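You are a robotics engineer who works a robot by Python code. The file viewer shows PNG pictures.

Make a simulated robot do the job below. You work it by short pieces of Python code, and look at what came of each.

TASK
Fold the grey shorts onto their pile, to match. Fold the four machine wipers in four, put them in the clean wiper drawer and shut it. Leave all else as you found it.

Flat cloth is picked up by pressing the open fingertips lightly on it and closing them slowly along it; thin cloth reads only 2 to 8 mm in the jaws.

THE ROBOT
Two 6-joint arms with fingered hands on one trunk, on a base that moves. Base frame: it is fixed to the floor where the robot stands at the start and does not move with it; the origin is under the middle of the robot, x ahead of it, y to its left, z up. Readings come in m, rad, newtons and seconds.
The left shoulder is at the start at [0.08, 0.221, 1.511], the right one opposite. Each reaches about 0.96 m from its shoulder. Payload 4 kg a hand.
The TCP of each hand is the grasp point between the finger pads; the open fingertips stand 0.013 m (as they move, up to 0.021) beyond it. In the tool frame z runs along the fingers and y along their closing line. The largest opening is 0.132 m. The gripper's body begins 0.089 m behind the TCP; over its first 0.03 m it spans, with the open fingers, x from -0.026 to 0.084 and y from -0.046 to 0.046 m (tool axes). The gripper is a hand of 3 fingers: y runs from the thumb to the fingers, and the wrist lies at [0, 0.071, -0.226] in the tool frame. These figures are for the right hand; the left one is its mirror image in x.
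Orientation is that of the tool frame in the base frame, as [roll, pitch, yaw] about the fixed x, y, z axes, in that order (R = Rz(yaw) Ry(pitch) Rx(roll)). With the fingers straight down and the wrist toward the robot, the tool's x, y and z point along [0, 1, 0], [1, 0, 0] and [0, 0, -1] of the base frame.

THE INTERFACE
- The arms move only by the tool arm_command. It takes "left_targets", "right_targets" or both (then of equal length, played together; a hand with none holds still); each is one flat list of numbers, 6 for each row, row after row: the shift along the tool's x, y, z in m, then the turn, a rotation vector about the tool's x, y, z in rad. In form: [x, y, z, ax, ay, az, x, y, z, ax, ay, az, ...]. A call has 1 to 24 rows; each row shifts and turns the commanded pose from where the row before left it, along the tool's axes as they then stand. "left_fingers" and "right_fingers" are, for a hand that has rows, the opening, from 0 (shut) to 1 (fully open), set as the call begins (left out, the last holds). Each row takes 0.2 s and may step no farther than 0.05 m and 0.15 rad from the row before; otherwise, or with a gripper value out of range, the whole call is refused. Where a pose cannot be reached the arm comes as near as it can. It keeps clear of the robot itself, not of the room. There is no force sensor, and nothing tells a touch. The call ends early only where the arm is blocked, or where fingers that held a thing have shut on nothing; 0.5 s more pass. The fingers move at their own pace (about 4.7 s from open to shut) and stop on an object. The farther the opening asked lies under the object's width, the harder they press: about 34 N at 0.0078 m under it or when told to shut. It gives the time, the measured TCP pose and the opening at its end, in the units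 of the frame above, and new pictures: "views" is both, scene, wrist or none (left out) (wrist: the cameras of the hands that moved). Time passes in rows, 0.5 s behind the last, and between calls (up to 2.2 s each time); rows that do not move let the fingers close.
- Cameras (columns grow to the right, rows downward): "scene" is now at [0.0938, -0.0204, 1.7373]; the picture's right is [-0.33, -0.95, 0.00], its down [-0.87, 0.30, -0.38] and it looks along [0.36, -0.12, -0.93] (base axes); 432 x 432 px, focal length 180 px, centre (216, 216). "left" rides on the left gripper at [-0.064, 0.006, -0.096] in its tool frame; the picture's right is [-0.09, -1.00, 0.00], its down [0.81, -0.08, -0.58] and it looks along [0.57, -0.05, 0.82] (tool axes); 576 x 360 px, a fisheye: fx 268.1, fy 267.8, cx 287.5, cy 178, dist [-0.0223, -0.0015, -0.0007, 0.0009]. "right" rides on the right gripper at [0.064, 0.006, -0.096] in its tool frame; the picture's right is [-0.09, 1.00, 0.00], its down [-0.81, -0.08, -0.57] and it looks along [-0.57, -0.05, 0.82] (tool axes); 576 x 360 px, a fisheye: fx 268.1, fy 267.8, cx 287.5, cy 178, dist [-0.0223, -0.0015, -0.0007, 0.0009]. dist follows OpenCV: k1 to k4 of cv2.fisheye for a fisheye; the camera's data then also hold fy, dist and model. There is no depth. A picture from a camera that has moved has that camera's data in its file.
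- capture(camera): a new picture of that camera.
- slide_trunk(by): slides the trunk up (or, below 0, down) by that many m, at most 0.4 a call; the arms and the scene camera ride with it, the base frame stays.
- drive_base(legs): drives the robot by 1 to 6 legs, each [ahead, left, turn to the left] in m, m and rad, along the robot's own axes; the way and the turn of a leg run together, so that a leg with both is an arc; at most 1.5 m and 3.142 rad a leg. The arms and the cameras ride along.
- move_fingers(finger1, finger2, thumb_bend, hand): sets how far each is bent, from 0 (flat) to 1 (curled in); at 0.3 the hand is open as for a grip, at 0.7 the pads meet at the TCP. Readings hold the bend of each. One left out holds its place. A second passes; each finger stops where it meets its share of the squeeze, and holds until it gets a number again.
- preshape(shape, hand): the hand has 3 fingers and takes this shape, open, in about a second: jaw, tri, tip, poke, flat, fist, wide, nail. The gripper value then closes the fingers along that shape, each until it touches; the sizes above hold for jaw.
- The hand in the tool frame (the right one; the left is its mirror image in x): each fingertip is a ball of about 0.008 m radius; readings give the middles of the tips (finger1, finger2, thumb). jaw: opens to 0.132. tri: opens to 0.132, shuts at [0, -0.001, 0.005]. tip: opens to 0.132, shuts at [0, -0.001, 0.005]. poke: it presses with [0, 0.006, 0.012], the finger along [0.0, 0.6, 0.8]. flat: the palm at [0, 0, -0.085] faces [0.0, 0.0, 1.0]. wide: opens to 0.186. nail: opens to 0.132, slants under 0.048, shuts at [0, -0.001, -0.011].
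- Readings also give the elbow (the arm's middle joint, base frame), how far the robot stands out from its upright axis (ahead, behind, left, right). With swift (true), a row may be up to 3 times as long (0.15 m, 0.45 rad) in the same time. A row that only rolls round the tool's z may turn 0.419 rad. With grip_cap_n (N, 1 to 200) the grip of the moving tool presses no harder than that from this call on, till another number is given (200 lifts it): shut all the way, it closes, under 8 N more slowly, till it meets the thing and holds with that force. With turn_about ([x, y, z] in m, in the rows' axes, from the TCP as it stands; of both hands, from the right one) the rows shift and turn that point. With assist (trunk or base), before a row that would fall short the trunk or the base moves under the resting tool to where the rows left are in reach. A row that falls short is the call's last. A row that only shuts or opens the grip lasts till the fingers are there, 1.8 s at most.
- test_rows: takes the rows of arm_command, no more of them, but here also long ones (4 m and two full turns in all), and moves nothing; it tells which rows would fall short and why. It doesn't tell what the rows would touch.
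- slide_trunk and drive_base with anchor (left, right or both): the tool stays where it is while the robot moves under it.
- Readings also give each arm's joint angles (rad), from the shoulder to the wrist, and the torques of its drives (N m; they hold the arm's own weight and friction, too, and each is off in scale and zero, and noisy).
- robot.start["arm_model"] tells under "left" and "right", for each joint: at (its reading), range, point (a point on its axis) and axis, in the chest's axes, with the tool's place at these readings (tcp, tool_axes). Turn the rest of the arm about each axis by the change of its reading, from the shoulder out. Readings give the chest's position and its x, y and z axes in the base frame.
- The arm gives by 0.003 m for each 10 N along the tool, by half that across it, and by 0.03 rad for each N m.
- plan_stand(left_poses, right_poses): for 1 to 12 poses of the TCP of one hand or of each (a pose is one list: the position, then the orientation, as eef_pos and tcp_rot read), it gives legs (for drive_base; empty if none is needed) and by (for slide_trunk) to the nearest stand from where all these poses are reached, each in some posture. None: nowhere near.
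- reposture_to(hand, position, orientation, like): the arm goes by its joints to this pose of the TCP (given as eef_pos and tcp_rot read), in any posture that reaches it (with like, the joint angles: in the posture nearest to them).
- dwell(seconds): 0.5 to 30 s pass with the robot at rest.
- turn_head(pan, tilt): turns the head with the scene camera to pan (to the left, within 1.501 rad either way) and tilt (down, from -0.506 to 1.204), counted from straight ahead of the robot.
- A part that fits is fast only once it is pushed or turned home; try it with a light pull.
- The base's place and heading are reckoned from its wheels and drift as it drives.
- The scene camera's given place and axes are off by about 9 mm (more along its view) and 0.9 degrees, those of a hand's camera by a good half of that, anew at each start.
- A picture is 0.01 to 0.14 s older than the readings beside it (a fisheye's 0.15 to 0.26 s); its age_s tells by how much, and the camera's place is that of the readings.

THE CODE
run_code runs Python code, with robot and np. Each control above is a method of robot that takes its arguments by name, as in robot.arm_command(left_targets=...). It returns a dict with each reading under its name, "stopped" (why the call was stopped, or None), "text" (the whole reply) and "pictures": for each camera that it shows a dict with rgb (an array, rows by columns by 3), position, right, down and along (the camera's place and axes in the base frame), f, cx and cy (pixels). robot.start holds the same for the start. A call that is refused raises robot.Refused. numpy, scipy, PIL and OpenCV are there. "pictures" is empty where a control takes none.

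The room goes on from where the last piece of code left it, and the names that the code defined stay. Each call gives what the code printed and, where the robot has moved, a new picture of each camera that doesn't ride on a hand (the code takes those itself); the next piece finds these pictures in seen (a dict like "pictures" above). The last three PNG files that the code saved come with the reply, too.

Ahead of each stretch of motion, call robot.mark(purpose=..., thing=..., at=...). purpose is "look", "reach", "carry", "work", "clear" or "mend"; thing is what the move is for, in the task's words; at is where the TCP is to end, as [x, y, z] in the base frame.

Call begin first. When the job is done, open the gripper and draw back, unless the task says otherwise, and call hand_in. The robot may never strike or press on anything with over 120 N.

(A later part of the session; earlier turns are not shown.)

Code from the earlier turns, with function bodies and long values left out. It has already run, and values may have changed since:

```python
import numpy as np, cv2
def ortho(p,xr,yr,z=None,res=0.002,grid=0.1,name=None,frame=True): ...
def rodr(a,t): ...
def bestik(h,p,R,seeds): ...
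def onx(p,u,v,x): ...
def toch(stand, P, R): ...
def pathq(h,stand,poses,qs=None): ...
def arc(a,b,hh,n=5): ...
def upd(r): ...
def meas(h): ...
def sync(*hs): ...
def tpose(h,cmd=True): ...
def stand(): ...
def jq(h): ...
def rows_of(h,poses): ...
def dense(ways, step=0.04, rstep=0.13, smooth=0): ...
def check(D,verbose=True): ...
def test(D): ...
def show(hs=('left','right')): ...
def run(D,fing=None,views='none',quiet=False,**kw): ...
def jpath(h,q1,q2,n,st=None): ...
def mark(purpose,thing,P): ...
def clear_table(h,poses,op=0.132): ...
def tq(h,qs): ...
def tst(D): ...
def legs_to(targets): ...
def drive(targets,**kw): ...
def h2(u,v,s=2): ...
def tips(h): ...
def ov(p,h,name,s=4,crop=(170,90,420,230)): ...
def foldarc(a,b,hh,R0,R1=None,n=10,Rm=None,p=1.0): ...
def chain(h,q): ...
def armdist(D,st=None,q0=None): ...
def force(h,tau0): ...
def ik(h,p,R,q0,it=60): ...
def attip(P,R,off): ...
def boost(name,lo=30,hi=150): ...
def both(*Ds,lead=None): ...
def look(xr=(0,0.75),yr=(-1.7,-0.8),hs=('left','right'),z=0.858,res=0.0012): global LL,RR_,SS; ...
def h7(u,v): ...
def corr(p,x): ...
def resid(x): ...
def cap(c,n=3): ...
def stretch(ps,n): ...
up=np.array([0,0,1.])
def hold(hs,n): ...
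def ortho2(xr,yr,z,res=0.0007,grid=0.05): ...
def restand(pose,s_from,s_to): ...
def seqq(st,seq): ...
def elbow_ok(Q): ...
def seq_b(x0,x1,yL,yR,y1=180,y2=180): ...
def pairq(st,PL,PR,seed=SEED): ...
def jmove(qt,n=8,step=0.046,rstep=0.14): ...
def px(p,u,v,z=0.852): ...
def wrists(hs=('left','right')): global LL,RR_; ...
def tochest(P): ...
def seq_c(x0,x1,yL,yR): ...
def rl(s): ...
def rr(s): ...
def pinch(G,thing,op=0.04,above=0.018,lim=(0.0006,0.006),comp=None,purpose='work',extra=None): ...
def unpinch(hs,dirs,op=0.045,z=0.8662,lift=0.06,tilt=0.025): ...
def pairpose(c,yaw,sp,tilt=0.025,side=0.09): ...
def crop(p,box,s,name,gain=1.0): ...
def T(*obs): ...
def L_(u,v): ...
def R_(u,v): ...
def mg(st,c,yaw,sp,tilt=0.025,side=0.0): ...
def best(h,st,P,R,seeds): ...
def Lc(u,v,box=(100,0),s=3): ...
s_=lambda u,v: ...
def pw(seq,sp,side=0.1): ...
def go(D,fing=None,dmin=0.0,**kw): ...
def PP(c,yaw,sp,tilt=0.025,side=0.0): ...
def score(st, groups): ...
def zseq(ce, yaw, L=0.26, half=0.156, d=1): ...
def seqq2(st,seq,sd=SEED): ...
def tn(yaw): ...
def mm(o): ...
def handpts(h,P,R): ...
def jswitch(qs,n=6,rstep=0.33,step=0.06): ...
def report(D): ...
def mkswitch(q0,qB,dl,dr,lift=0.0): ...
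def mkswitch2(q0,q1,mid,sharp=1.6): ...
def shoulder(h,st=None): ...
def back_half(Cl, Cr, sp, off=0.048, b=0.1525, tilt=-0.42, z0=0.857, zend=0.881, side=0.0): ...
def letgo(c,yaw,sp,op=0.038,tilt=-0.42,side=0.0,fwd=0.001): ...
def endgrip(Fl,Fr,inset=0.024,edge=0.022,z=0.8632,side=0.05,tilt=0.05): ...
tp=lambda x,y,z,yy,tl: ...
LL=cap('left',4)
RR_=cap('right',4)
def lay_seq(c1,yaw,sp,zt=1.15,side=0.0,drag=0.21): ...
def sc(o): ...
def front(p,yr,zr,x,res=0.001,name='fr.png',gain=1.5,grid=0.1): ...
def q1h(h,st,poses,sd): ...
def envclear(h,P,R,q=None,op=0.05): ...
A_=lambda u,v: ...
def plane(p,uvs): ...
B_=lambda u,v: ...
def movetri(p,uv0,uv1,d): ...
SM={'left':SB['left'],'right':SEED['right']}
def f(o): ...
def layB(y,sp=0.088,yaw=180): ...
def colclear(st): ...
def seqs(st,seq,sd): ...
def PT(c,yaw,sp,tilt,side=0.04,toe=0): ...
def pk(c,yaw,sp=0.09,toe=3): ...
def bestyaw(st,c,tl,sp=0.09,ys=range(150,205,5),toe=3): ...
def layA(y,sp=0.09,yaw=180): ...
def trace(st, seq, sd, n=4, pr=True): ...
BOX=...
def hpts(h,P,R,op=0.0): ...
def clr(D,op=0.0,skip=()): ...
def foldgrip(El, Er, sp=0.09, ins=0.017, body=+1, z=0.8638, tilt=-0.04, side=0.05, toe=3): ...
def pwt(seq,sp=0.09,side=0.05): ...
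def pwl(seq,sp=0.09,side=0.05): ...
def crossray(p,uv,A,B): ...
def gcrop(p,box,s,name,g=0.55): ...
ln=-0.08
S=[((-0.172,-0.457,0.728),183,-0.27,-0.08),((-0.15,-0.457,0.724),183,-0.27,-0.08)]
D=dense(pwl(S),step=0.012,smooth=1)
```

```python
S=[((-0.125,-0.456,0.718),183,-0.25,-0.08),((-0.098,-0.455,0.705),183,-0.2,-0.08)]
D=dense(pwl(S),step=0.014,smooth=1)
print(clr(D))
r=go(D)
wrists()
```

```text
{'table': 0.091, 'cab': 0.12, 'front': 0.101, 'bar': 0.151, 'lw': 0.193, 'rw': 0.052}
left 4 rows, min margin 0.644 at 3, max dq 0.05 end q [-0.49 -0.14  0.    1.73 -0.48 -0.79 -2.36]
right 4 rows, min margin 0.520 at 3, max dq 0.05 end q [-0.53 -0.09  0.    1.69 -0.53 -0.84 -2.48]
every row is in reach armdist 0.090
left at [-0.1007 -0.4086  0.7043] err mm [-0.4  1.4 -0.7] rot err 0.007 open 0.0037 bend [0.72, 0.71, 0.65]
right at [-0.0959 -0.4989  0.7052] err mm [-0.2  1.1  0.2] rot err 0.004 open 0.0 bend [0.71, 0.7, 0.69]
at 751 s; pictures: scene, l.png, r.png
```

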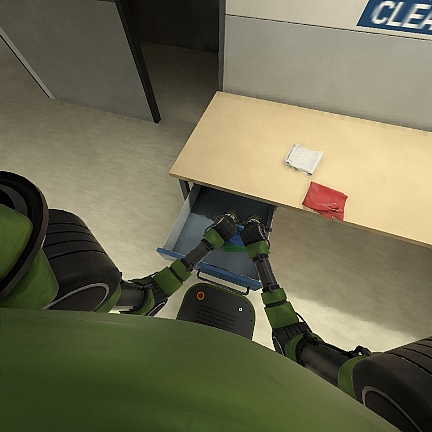

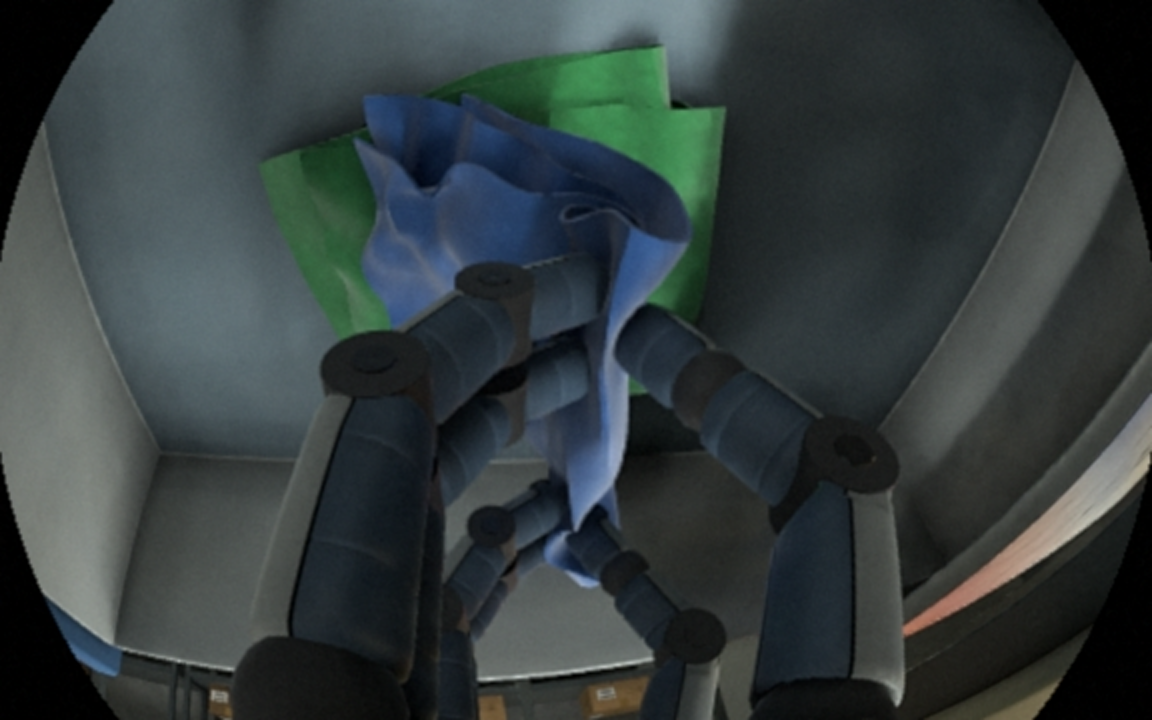

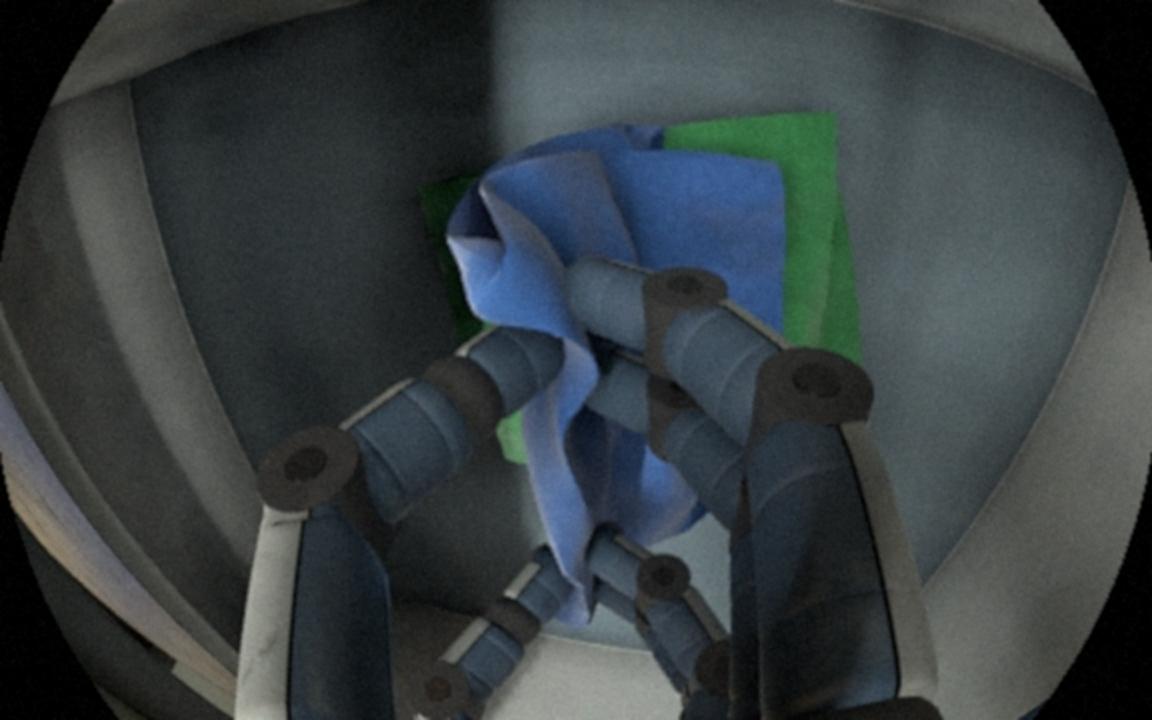

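```python
gcrop(LL,(150,20,370,180),5,'a.png');gcrop(RR_,(200,40,440,200),5,'b.png')
```

```text
at 751 s; pictures: a.png, b.png
```

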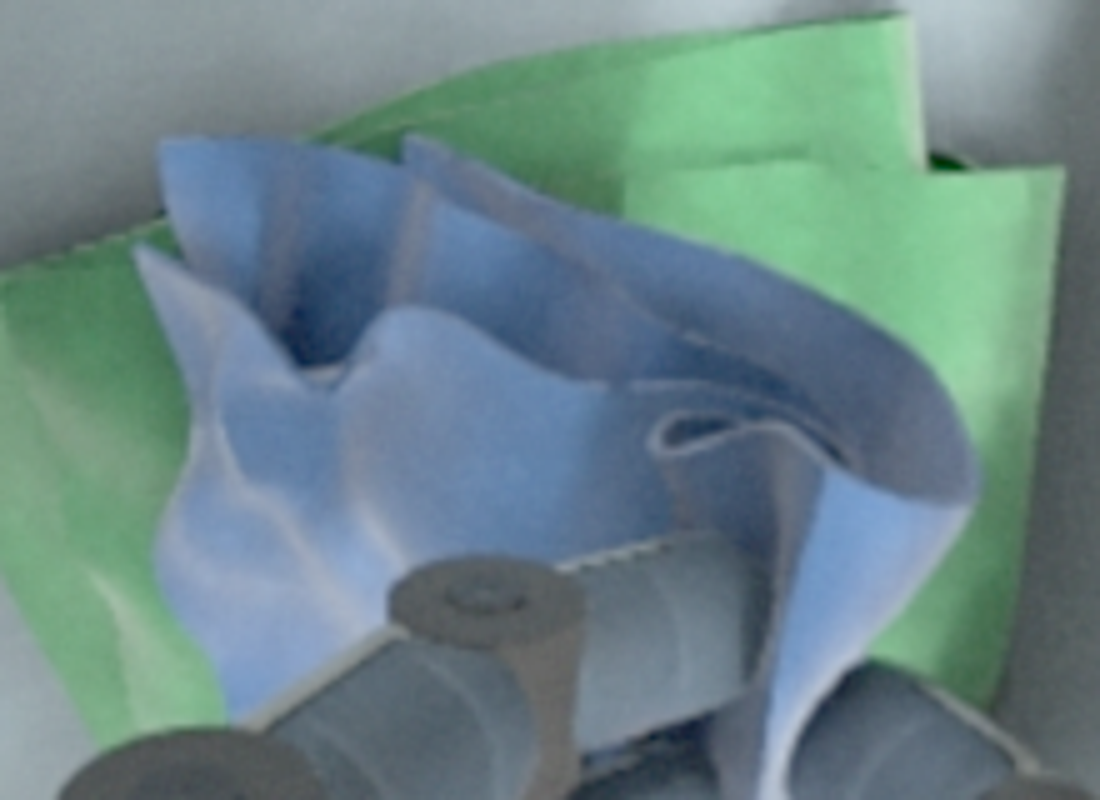

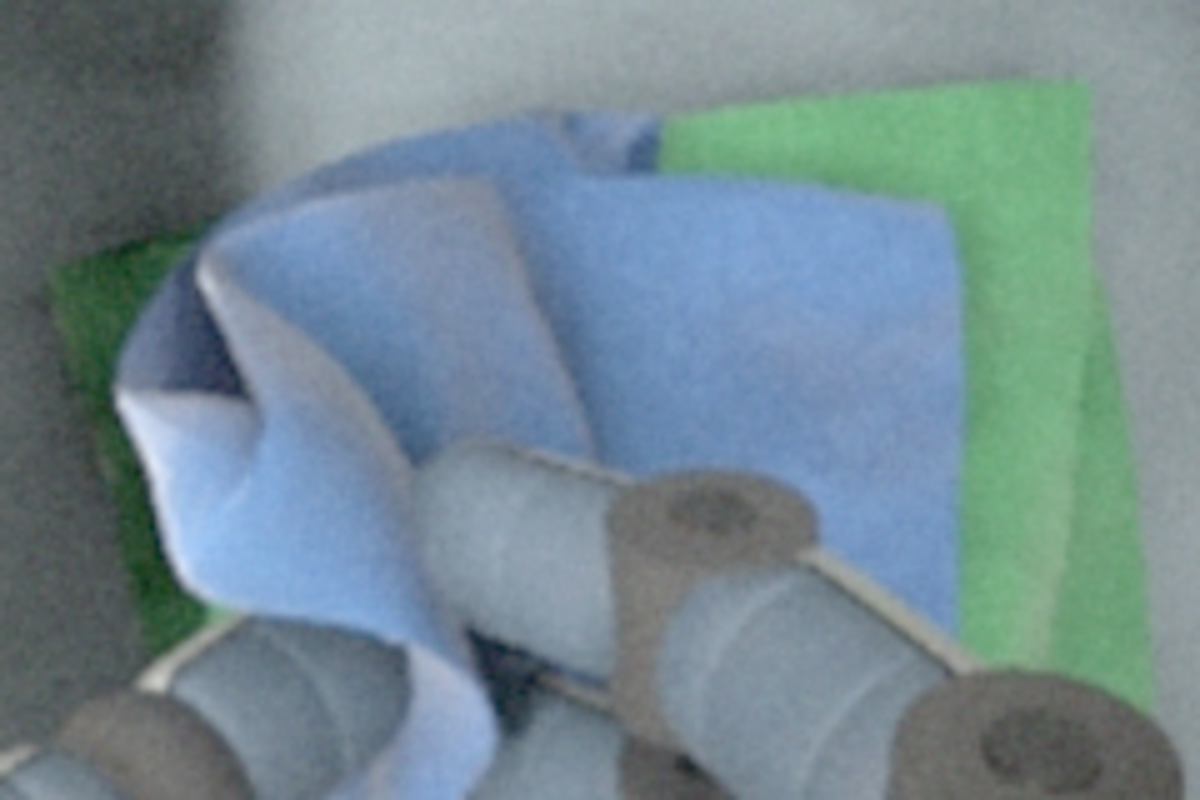

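```python
S=[((-0.073,-0.452,0.688),183,-0.12,-0.08),((-0.052,-0.449,0.668),183,-0.02,-0.09),((-0.036,-0.446,0.65),183,0.06,-0.1)]
D=dense(pwl(S),step=0.016,smooth=1)
print(clr(D))
r=go(D)
wrists()
```

```text
{'table': 0.028, 'cab': 0.052, 'front': 0.132, 'bar': 0.193, 'lw': 0.167, 'rw': 0.016}
left 6 rows, min margin 0.378 at 5, max dq 0.09 end q [-0.32  0.15  0.    1.31 -0.16 -0.82 -2.62]
right 6 rows, min margin 0.352 at 5, max dq 0.11 end q [-0.44  0.24  0.    1.2  -0.33 -0.87 -2.65]
every row is in reach armdist 0.090
left at [-0.0392 -0.4     0.6497] err mm [-0.8  1.  -0.3] rot err 0.002 open 0.0037 bend [0.72, 0.71, 0.65]
right at [-0.0341 -0.4898  0.6507] err mm [-0.4  1.1  0.7] rot err 0.004 open 0.0003 bend [0.7, 0.7, 0.69]
at 753 s; pictures: scene, l.png, r.png
```

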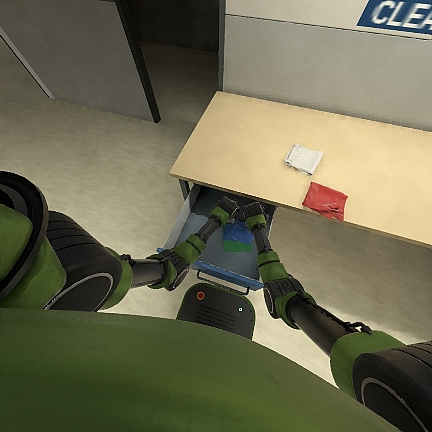

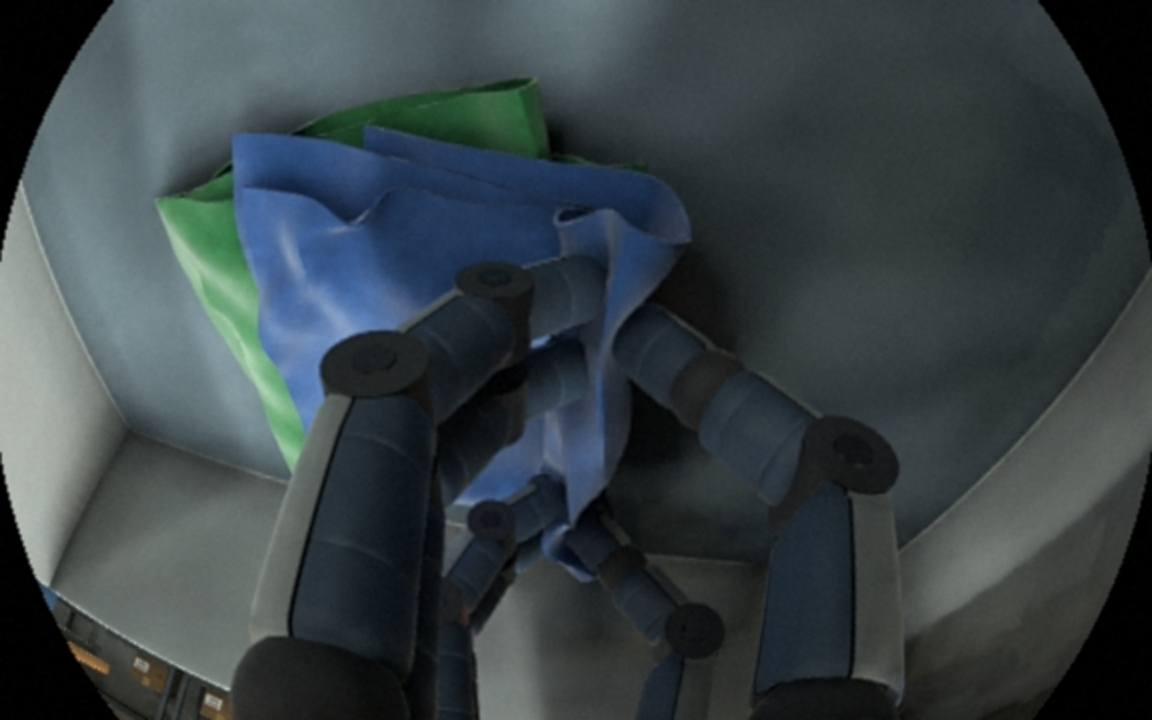

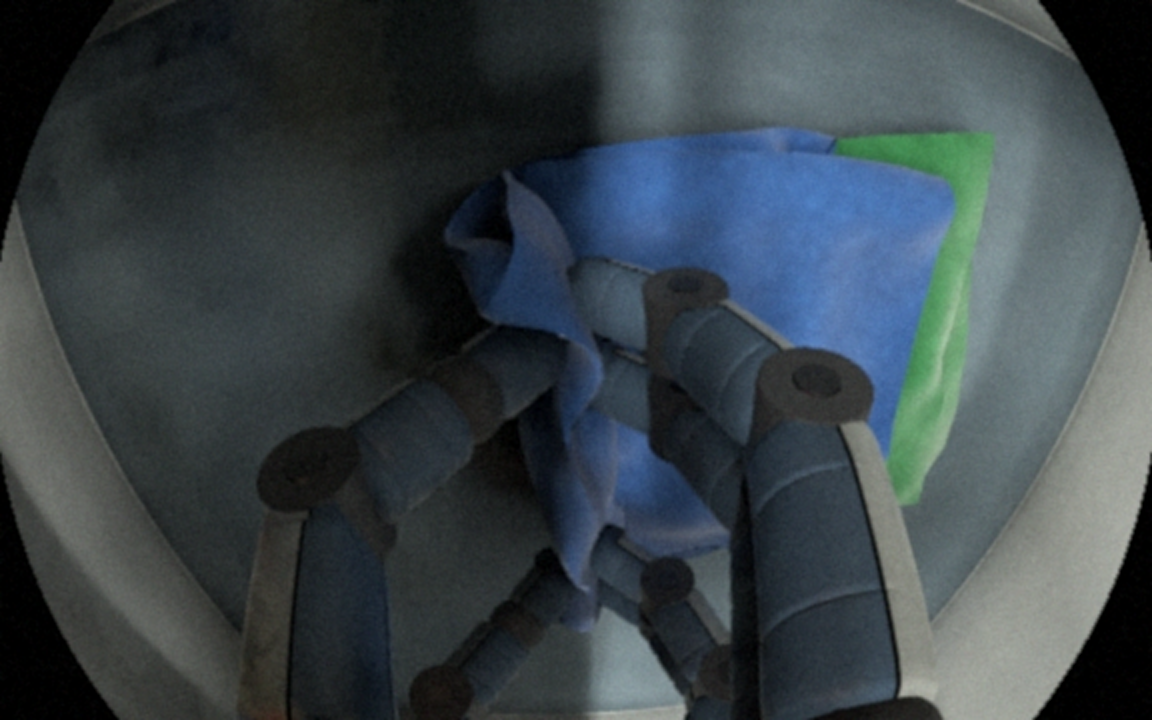

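```python
S=[((-0.036+0.003*(i+1),-0.445,0.65),183,0.06-0.26*(i+1)/7,-0.1) for i in range(7)]
S+=[((-0.006,-0.444,0.649),183,-0.28,-0.1),((0.003,-0.444,0.649),183,-0.35,-0.1),((0.011,-0.444,0.65),183,-0.4,-0.1)]
D=pwl(S)
print(clr(D,0.038))
S2=[((0.010,-0.444,0.665),183,-0.42,-0.1),((-0.01,-0.445,0.69),183,-0.4,-0.1),((-0.06,-0.448,0.73),183,-0.3,-0.08)]
D2=pwl(S2);print(clr(D2,0.038))
DD={h:D[h]+D2[h] for h in D}
check(DD);print(tst(DD))
```

```text
{'table': 0.028, 'cab': 0.026, 'front': 0.117, 'bar': 0.186, 'lw': 0.166, 'rw': 0.011}
{'table': 0.027, 'cab': 0.014, 'front': 0.119, 'bar': 0.19, 'lw': 0.168, 'rw': 0.017}
left 13 rows, min margin 0.393 at 0, max dq 0.25 end q [-0.45 -0.11  0.    1.73 -0.51 -0.73 -2.38]
right 13 rows, min margin 0.378 at 0, max dq 0.27 end q [-0.52 -0.05  0.    1.68 -0.59 -0.78 -2.46]
every row is in reach
at 753 s; pictures: scene
```

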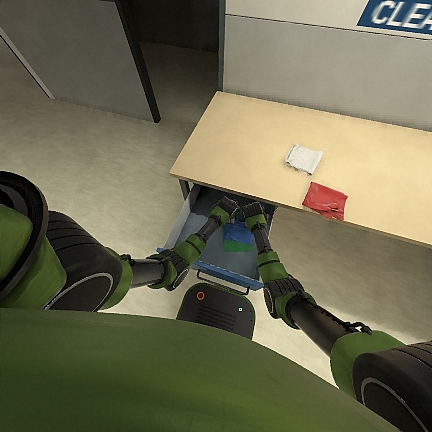

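```python
S2=[((0.008,-0.444,0.663),183,-0.42,-0.1),((-0.012,-0.445,0.685),183,-0.4,-0.1),((-0.04,-0.447,0.71),183,-0.34,-0.09)]
D2=pwl(S2);print(clr(D2,0.038))
DD={h:D[h]+D2[h] for h in D}
mark('clear','blue machine wiper',(-0.04,-0.447,0.71))
r=go(DD,fing={'left':0.038,'right':0.038})
wrists()
```

```text
{'table': 0.03, 'cab': 0.017, 'front': 0.116, 'bar': 0.187, 'lw': 0.168, 'rw': 0.016}
left 13 rows, min margin 0.393 at 0, max dq 0.16 end q [-0.42 -0.07  0.    1.63 -0.57 -0.62 -2.32]
right 13 rows, min margin 0.378 at 0, max dq 0.18 end q [-0.51 -0.01  0.    1.56 -0.68 -0.69 -2.37]
every row is in reach armdist 0.090
left at [-0.0425 -0.4009  0.7089] err mm [-0.1  1.1 -1.1] rot err 0.006 open 0.0374 bend [0.58, 0.58, 0.59]
right at [-0.0377 -0.491   0.7102] err mm [-0.   1.   0.2] rot err 0.005 open 0.0388 bend [0.58, 0.58, 0.58]
at 756 s; pictures: scene, l.png, r.png
```

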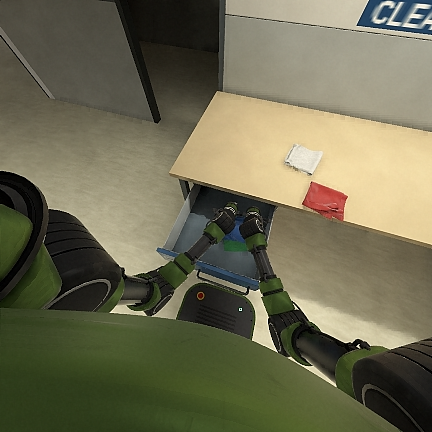

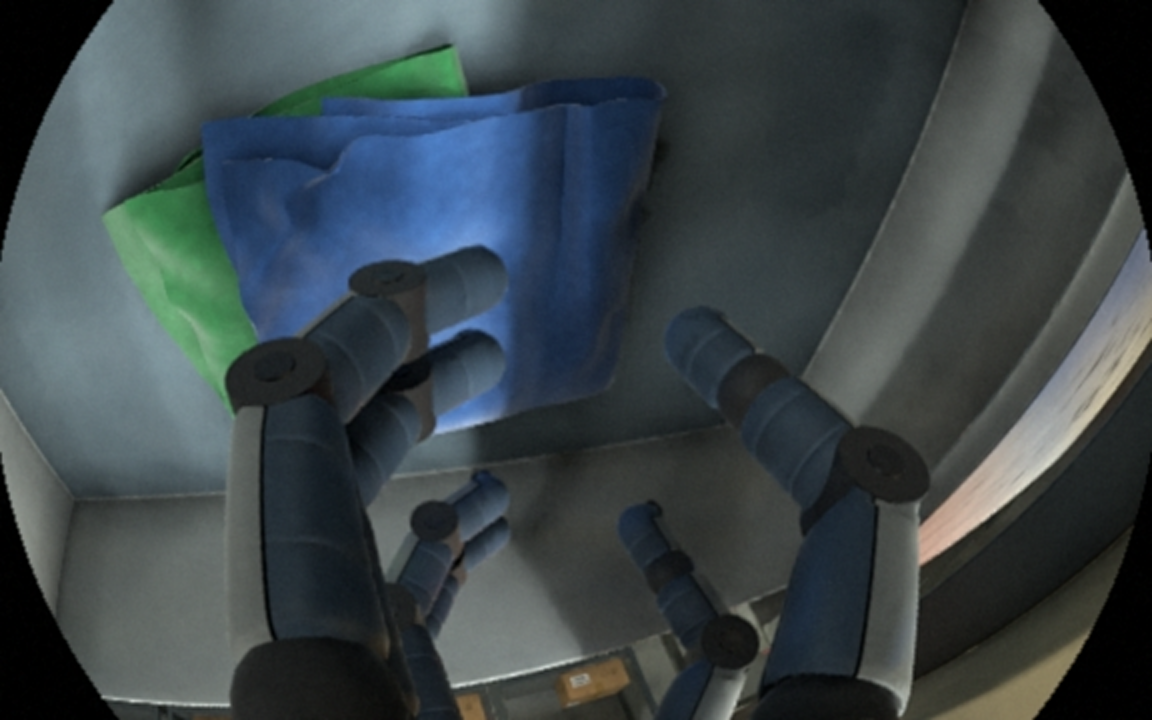

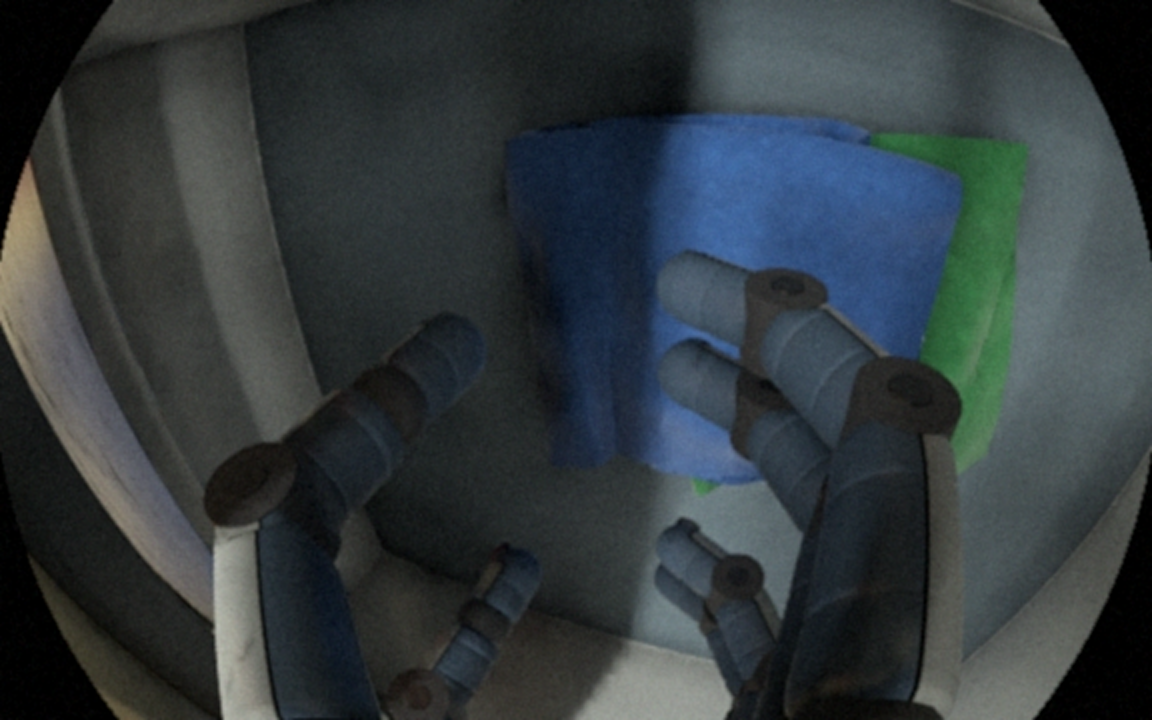

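```python
ortho2((-0.25,0.1),(-0.6,-0.3),0.625)
p=cap('scene',1)
ortho(p,(0.0,0.5),(-0.95,-0.45),res=0.0007,name='s.png',z=0.858,grid=0.05)
```

```text
at 756 s; pictures: o2.png, s.png
```

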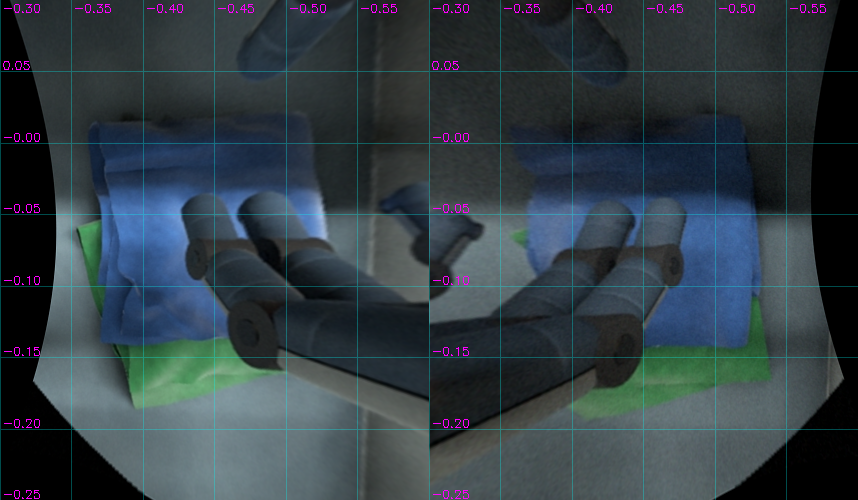

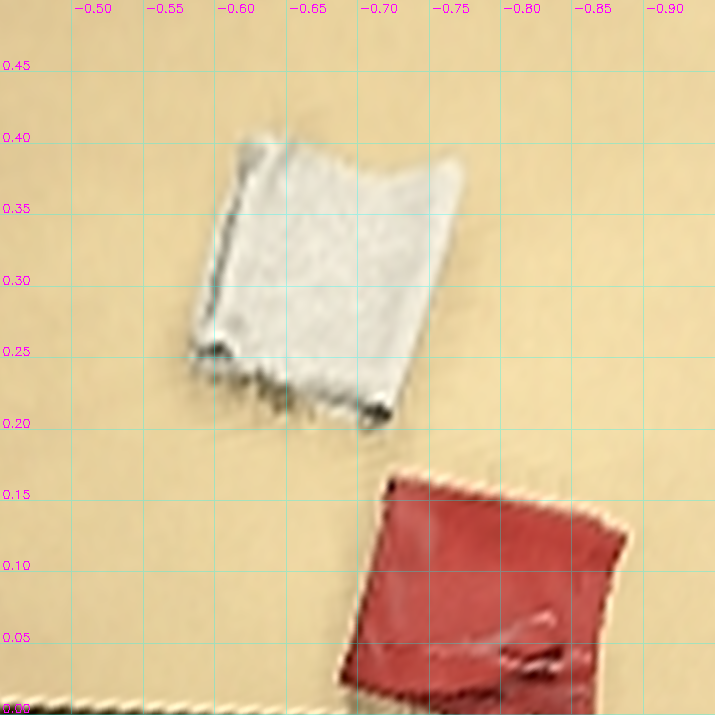

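```python
print(BOX)
qn={h:np.array(jq(h)) for h in ('left','right')};print(qn)
G,c,yaw=foldgrip((0.262,-0.562,0.86),(0.228,-0.702,0.86),sp=0.09,ins=0.017,toe=2);print(c,yaw)
for st in [(-0.47,-0.47,-0.2,1.317),(-0.45,-0.47,-0.22,1.317),(-0.47,-0.47,-0.2,1.27),(-0.44,-0.47,-0.23,1.317),(-0.50,-0.45,-0.23,1.27)]:
    print(st)
    trace(st,[(G['left'],G['right']),PT([c[0]-0.03,c[1],1.02],yaw,0.09,-0.15,0.05,2)],SM)
```

```text
{'table': ([0.02, -2.1, 0.815], [0.77, -0.02, 0.851]), 'cab': ([0.07, -0.61, 0.745], [0.6, -0.12, 0.82]), 'front': ([-0.337, -0.6, 0.58], [-0.303, -0.105, 0.747]), 'bar': ([-0.386, -0.56, 0.652], [-0.335, -0.31, 0.672]), 'lw': ([-0.31, -0.128, 0.59], [0.3, -0.118, 0.738]), 'rw': ([-0.31, -0.593, 0.59], [0.3, -0.582, 0.738])}
{'left': array([-0.419, -0.073,  0.   ,  1.63 , -0.559, -0.618, -2.332]), 'right': array([-0.518, -0.007,  0.   ,  1.566, -0.679, -0.695, -2.374])}
[ 0.2615 -0.636   0.8638] 166.349580865243
(-0.47, -0.47, -0.2, 1.317)
   m 0.21 ad 0.090 dq 0.00 [-0.3   0.72  1.03 -0.18 -1.04 -2.8 ] [-0.25  0.68  1.11 -0.21 -1.07 -2.77]
   m 0.15 ad 0.090 dq 0.15 [-0.34  0.71  1.5  -0.21 -1.39 -2.85] [-0.27  0.67  1.57 -0.22 -1.42 -2.84]
(-0.45, -0.47, -0.22, 1.317)
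   m 0.21 ad 0.090 dq 0.00 [-0.29  0.64  1.17 -0.19 -1.1  -2.79] [-0.28  0.63  1.19 -0.2  -1.11 -2.77]
   m 0.15 ad 0.090 dq 0.14 [-0.33  0.66  1.6  -0.22 -1.43 -2.84] [-0.29  0.64  1.63 -0.22 -1.45 -2.85]
(-0.47, -0.47, -0.2, 1.27)
   m 0.18 ad 0.090 dq 0.00 [-0.3   0.74  1.13 -0.17 -1.16 -2.82] [-0.25  0.7   1.2  -0.2  -1.19 -2.79]
   m 0.13 ad 0.090 dq 0.13 [-0.33  0.78  1.52 -0.21 -1.48 -2.87] [-0.27  0.75  1.59 -0.22 -1.51 -2.87]
(-0.44, -0.47, -0.23, 1.317)
   m 0.21 ad 0.090 dq 0.00 [-0.29  0.61  1.23 -0.19 -1.12 -2.79] [-0.29  0.6   1.24 -0.2  -1.13 -2.77]
   m 0.15 ad 0.090 dq 0.13 [-0.33  0.63  1.64 -0.23 -1.46 -2.84] [-0.31  0.62  1.67 -0.22 -1.47 -2.85]
(-0.5, -0.45, -0.23, 1.27)
   m 0.20 ad 0.090 dq 0.00 [-0.27  0.84  0.94 -0.18 -1.07 -2.8 ] [-0.25  0.83  0.97 -0.18 -1.08 -2.8 ]
   m 0.13 ad 0.090 dq 0.15 [-0.31  0.85  1.38 -0.21 -1.41 -2.85] [-0.26  0.83  1.43 -0.19 -1.43 -2.88]
at 756 s; pictures: none, as the robot has not moved
```

```python
W=pwl([((-0.08,-0.45,0.77),182,-0.27,-0.06),((-0.085,-0.452,0.88),181,-0.18,-0.02),((-0.05,-0.455,0.96),180,-0.12,0),((0.02,-0.457,0.985),179,-0.08,0)])
D=dense(W,step=0.045,smooth=1);print(clr(D,0.038))
mark('reach','white machine wiper',(0.26,-0.636,0.864))
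r=go(D)
if not r.get('bad'):
    drive([(-0.47,-0.47,-0.2)])
    print(tpose('left')[0],tpose('right')[0])
    D=dense(pwt([((0.245,-0.632,0.945),166.5,-0.04,2)]),step=0.04,smooth=1)
    r=go(D);wrists();ortho2((0.1,0.45),(-0.8,-0.5),0.86)
```

```text
{'table': 0.026, 'cab': 0.073, 'front': 0.15, 'bar': 0.207, 'lw': 0.201, 'rw': 0.066}
left 8 rows, min margin 0.147 at 7, max dq 0.17 end q [-0.36  0.44  0.    1.89 -0.21 -1.58 -2.85]
right 8 rows, min margin 0.153 at 7, max dq 0.17 end q [-0.36  0.44  0.    1.89 -0.21 -1.58 -2.85]
every row is in reach armdist 0.090
left at [ 0.0218 -0.4105  0.984 ] err mm [ 1.   1.5 -1. ] rot err 0.004 open 0.0371 bend [0.58, 0.58, 0.59]
right at [ 0.019  -0.5005  0.9854] err mm [-0.2  1.5  0.4] rot err 0.004 open 0.0388 bend [0.58, 0.58, 0.58]
stopped None stand [-0.468 -0.469 -0.207  1.317]
[ 0.135  -0.5484  0.9837] [ 0.1153 -0.6362  0.9851]
left 4 rows, min margin 0.154 at 0, max dq 0.17 end q [-0.3   0.71  0.    1.29 -0.18 -1.28 -2.83]
right 4 rows, min margin 0.159 at 0, max dq 0.16 end q [-0.27  0.68  0.    1.34 -0.19 -1.31 -2.81]
every row is in reach armdist 0.090
left at [ 0.2557 -0.5882  0.9451] err mm [0.2 0.  0.1] rot err 0.005 open 0.0371 bend [0.58, 0.58, 0.59]
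right at [ 0.2347 -0.6757  0.9446] err mm [ 0.2  0.1 -0.4] rot err 0.003 open 0.0388 bend [0.58, 0.58, 0.58]
at 763 s; pictures: scene, l.png, r.png, o2.png
```

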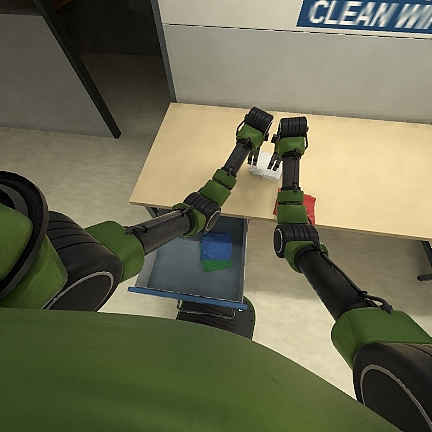

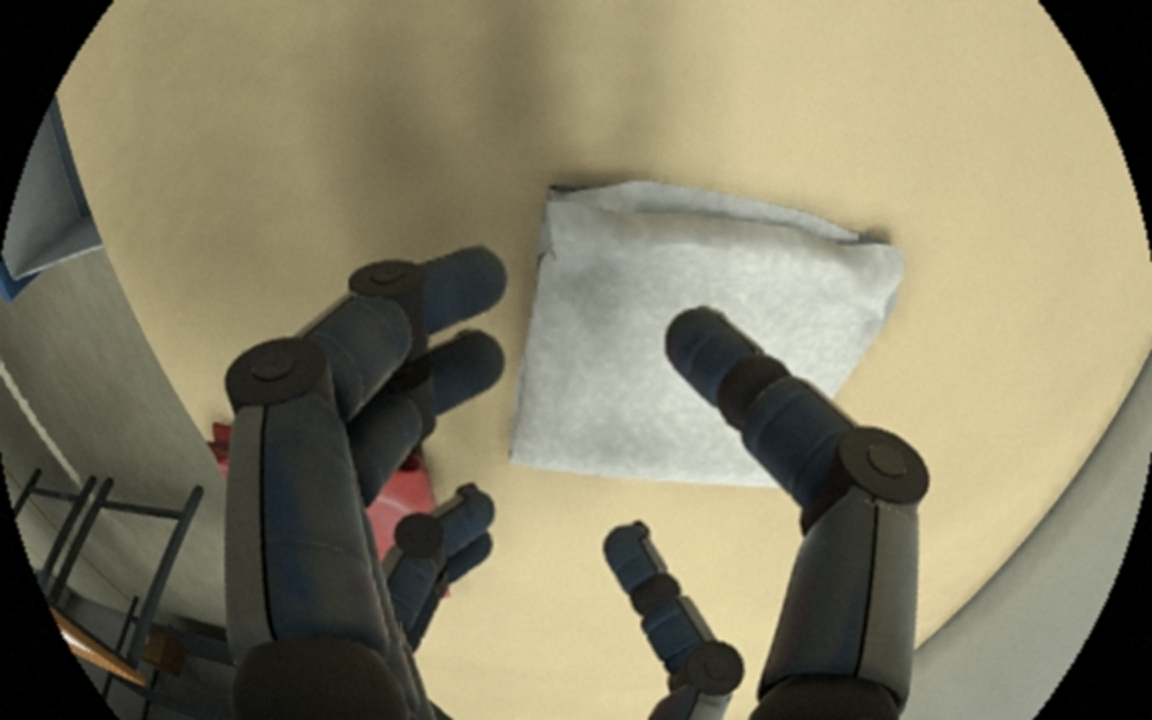

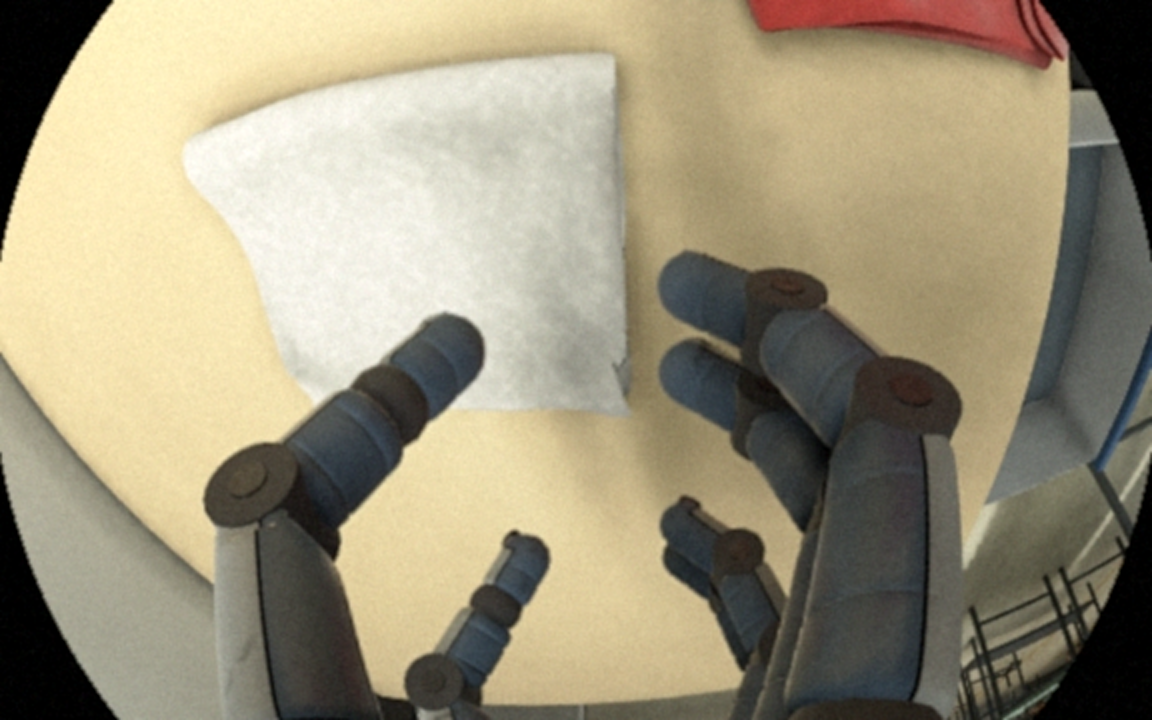

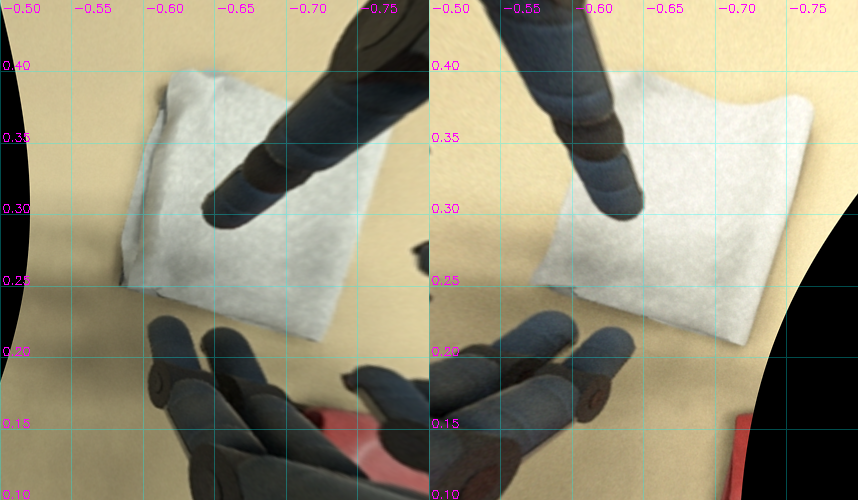

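```python
print(T(L_(511,460),R_(614,55)));print(T(L_(549,192),R_(630,415)));print(T(L_(540,256),R_(620,360)))
gcrop(LL,(240,80,470,250),5,'a.png',g=1.0);gcrop(RR_,(80,10,330,220),4,'b.png',g=1.6)
p=cap('scene',1);gcrop(p,(235,135,300,200),12,'c.png',g=1.5)
```

```text
(array([ 0.21 , -0.721,  0.861]), array([0.002, 0.002]))
(array([ 0.25 , -0.581,  0.871]), array([0.001, 0.001]))
(array([ 0.244, -0.608,  0.866]), array([0., 0.]))
at 763 s; pictures: a.png, b.png, c.png
```

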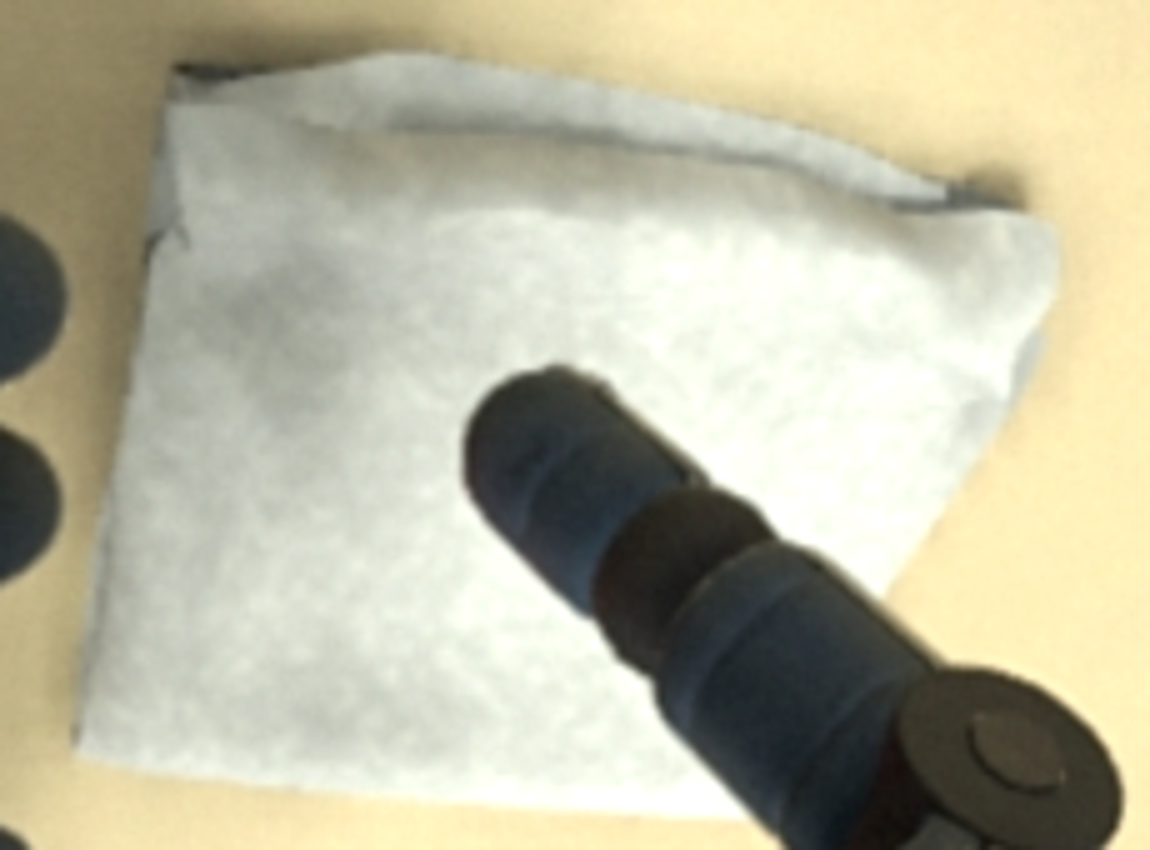

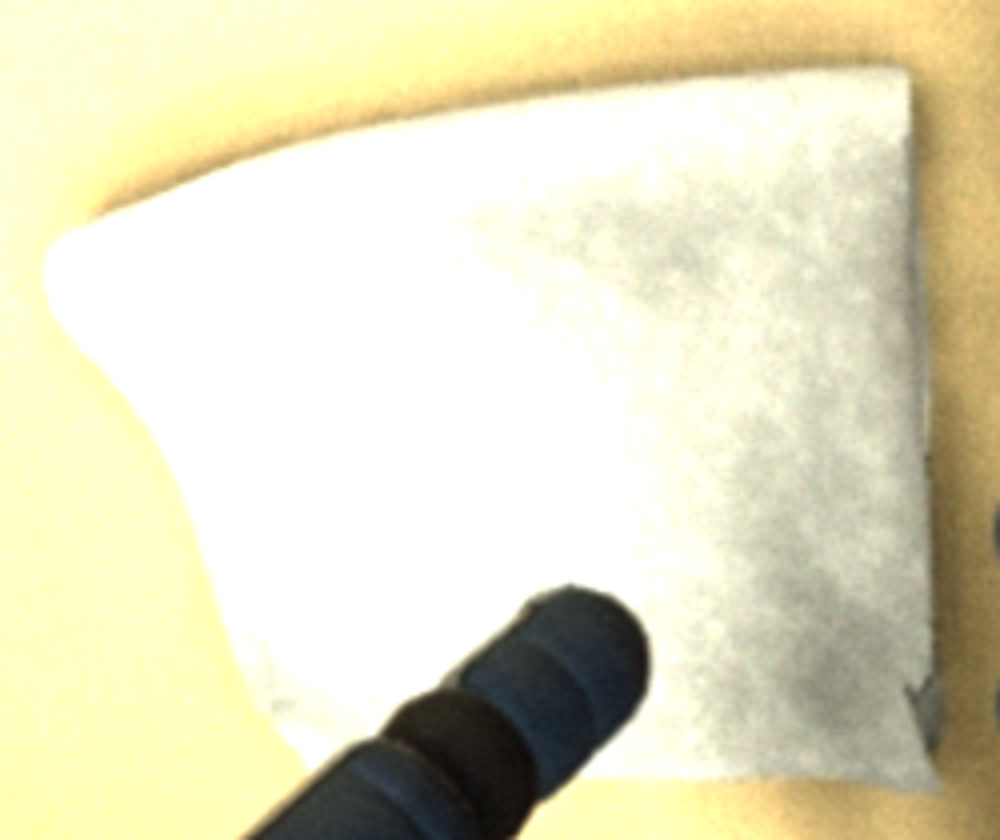

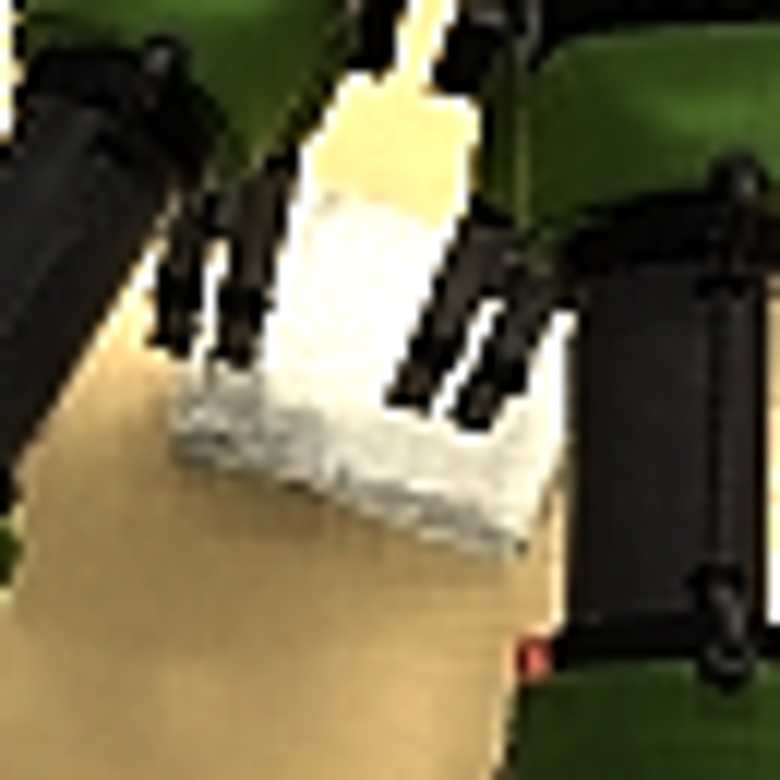

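```python
G,c,yaw=foldgrip((0.250,-0.584,0.86),(0.2105,-0.722,0.86),sp=0.09,ins=0.017,toe=2);print(c,yaw)
check({h:[G[h]] for h in G})
ok=pinch(G,'white machine wiper',op=0.038,above=0.025,purpose='carry',lim=(0.0003,0.007));print(ok)
t=np.array([np.cos(np.radians(yaw-180)),np.sin(np.radians(yaw-180)),0]);cw,yw=c.copy(),yaw
if ok:
    r=go(dense(pwt([(c+up*0.012+t*0.002,yaw,-0.04,2),(c+up*0.04+t*0.012,yaw,-0.04,2)]),step=[0.008,0.015]))
wrists()
```

```text
[ 0.2466 -0.6577  0.8638] 164.0271898525983
left 1 rows, min margin 0.204 at 0, max dq 0.25 end q [-0.33  0.71  0.    1.06 -0.18 -1.05 -2.8 ]
right 1 rows, min margin 0.237 at 0, max dq 0.20 end q [-0.23  0.62  0.    1.2  -0.21 -1.12 -2.76]
left at [ 0.2594 -0.6152  0.8662] err mm [ 0.4 -0.8  2.4] rot err 0.008 open 0.0374 bend [0.59, 0.58, 0.59]
right at [ 0.2345 -0.7004  0.8657] err mm [0.3 0.5 1.9] rot err 0.001 open 0.0388 bend [0.59, 0.58, 0.58]
left at [ 0.2595 -0.6161  0.8666] err mm [ 0.5 -1.6  2.8] rot err 0.009 open 0.0048 bend [0.71, 0.71, 0.67]
right at [ 0.2354 -0.6992  0.8654] err mm [1.2 1.8 1.6] rot err 0.004 open 0.0027 bend [0.71, 0.71, 0.67]
held? {'left': True, 'right': True}
True
left 4 rows, min margin 0.185 at 3, max dq 0.02 end q [-0.33  0.76  0.    1.07 -0.17 -1.11 -2.82]
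right 4 rows, min margin 0.215 at 3, max dq 0.02 end q [-0.22  0.68  0.    1.22 -0.2  -1.19 -2.79]
every row is in reach armdist 0.090
left at [ 0.2704 -0.6195  0.9035] err mm [-0.2 -1.7 -0.3] rot err 0.005 open 0.0037 bend [0.71, 0.71, 0.67]
right at [ 0.2461 -0.7025  0.9025] err mm [ 0.3  1.7 -1.3] rot err 0.003 open 0.0031 bend [0.71, 0.71, 0.67]
at 771 s; pictures: scene, l.png, r.png
```

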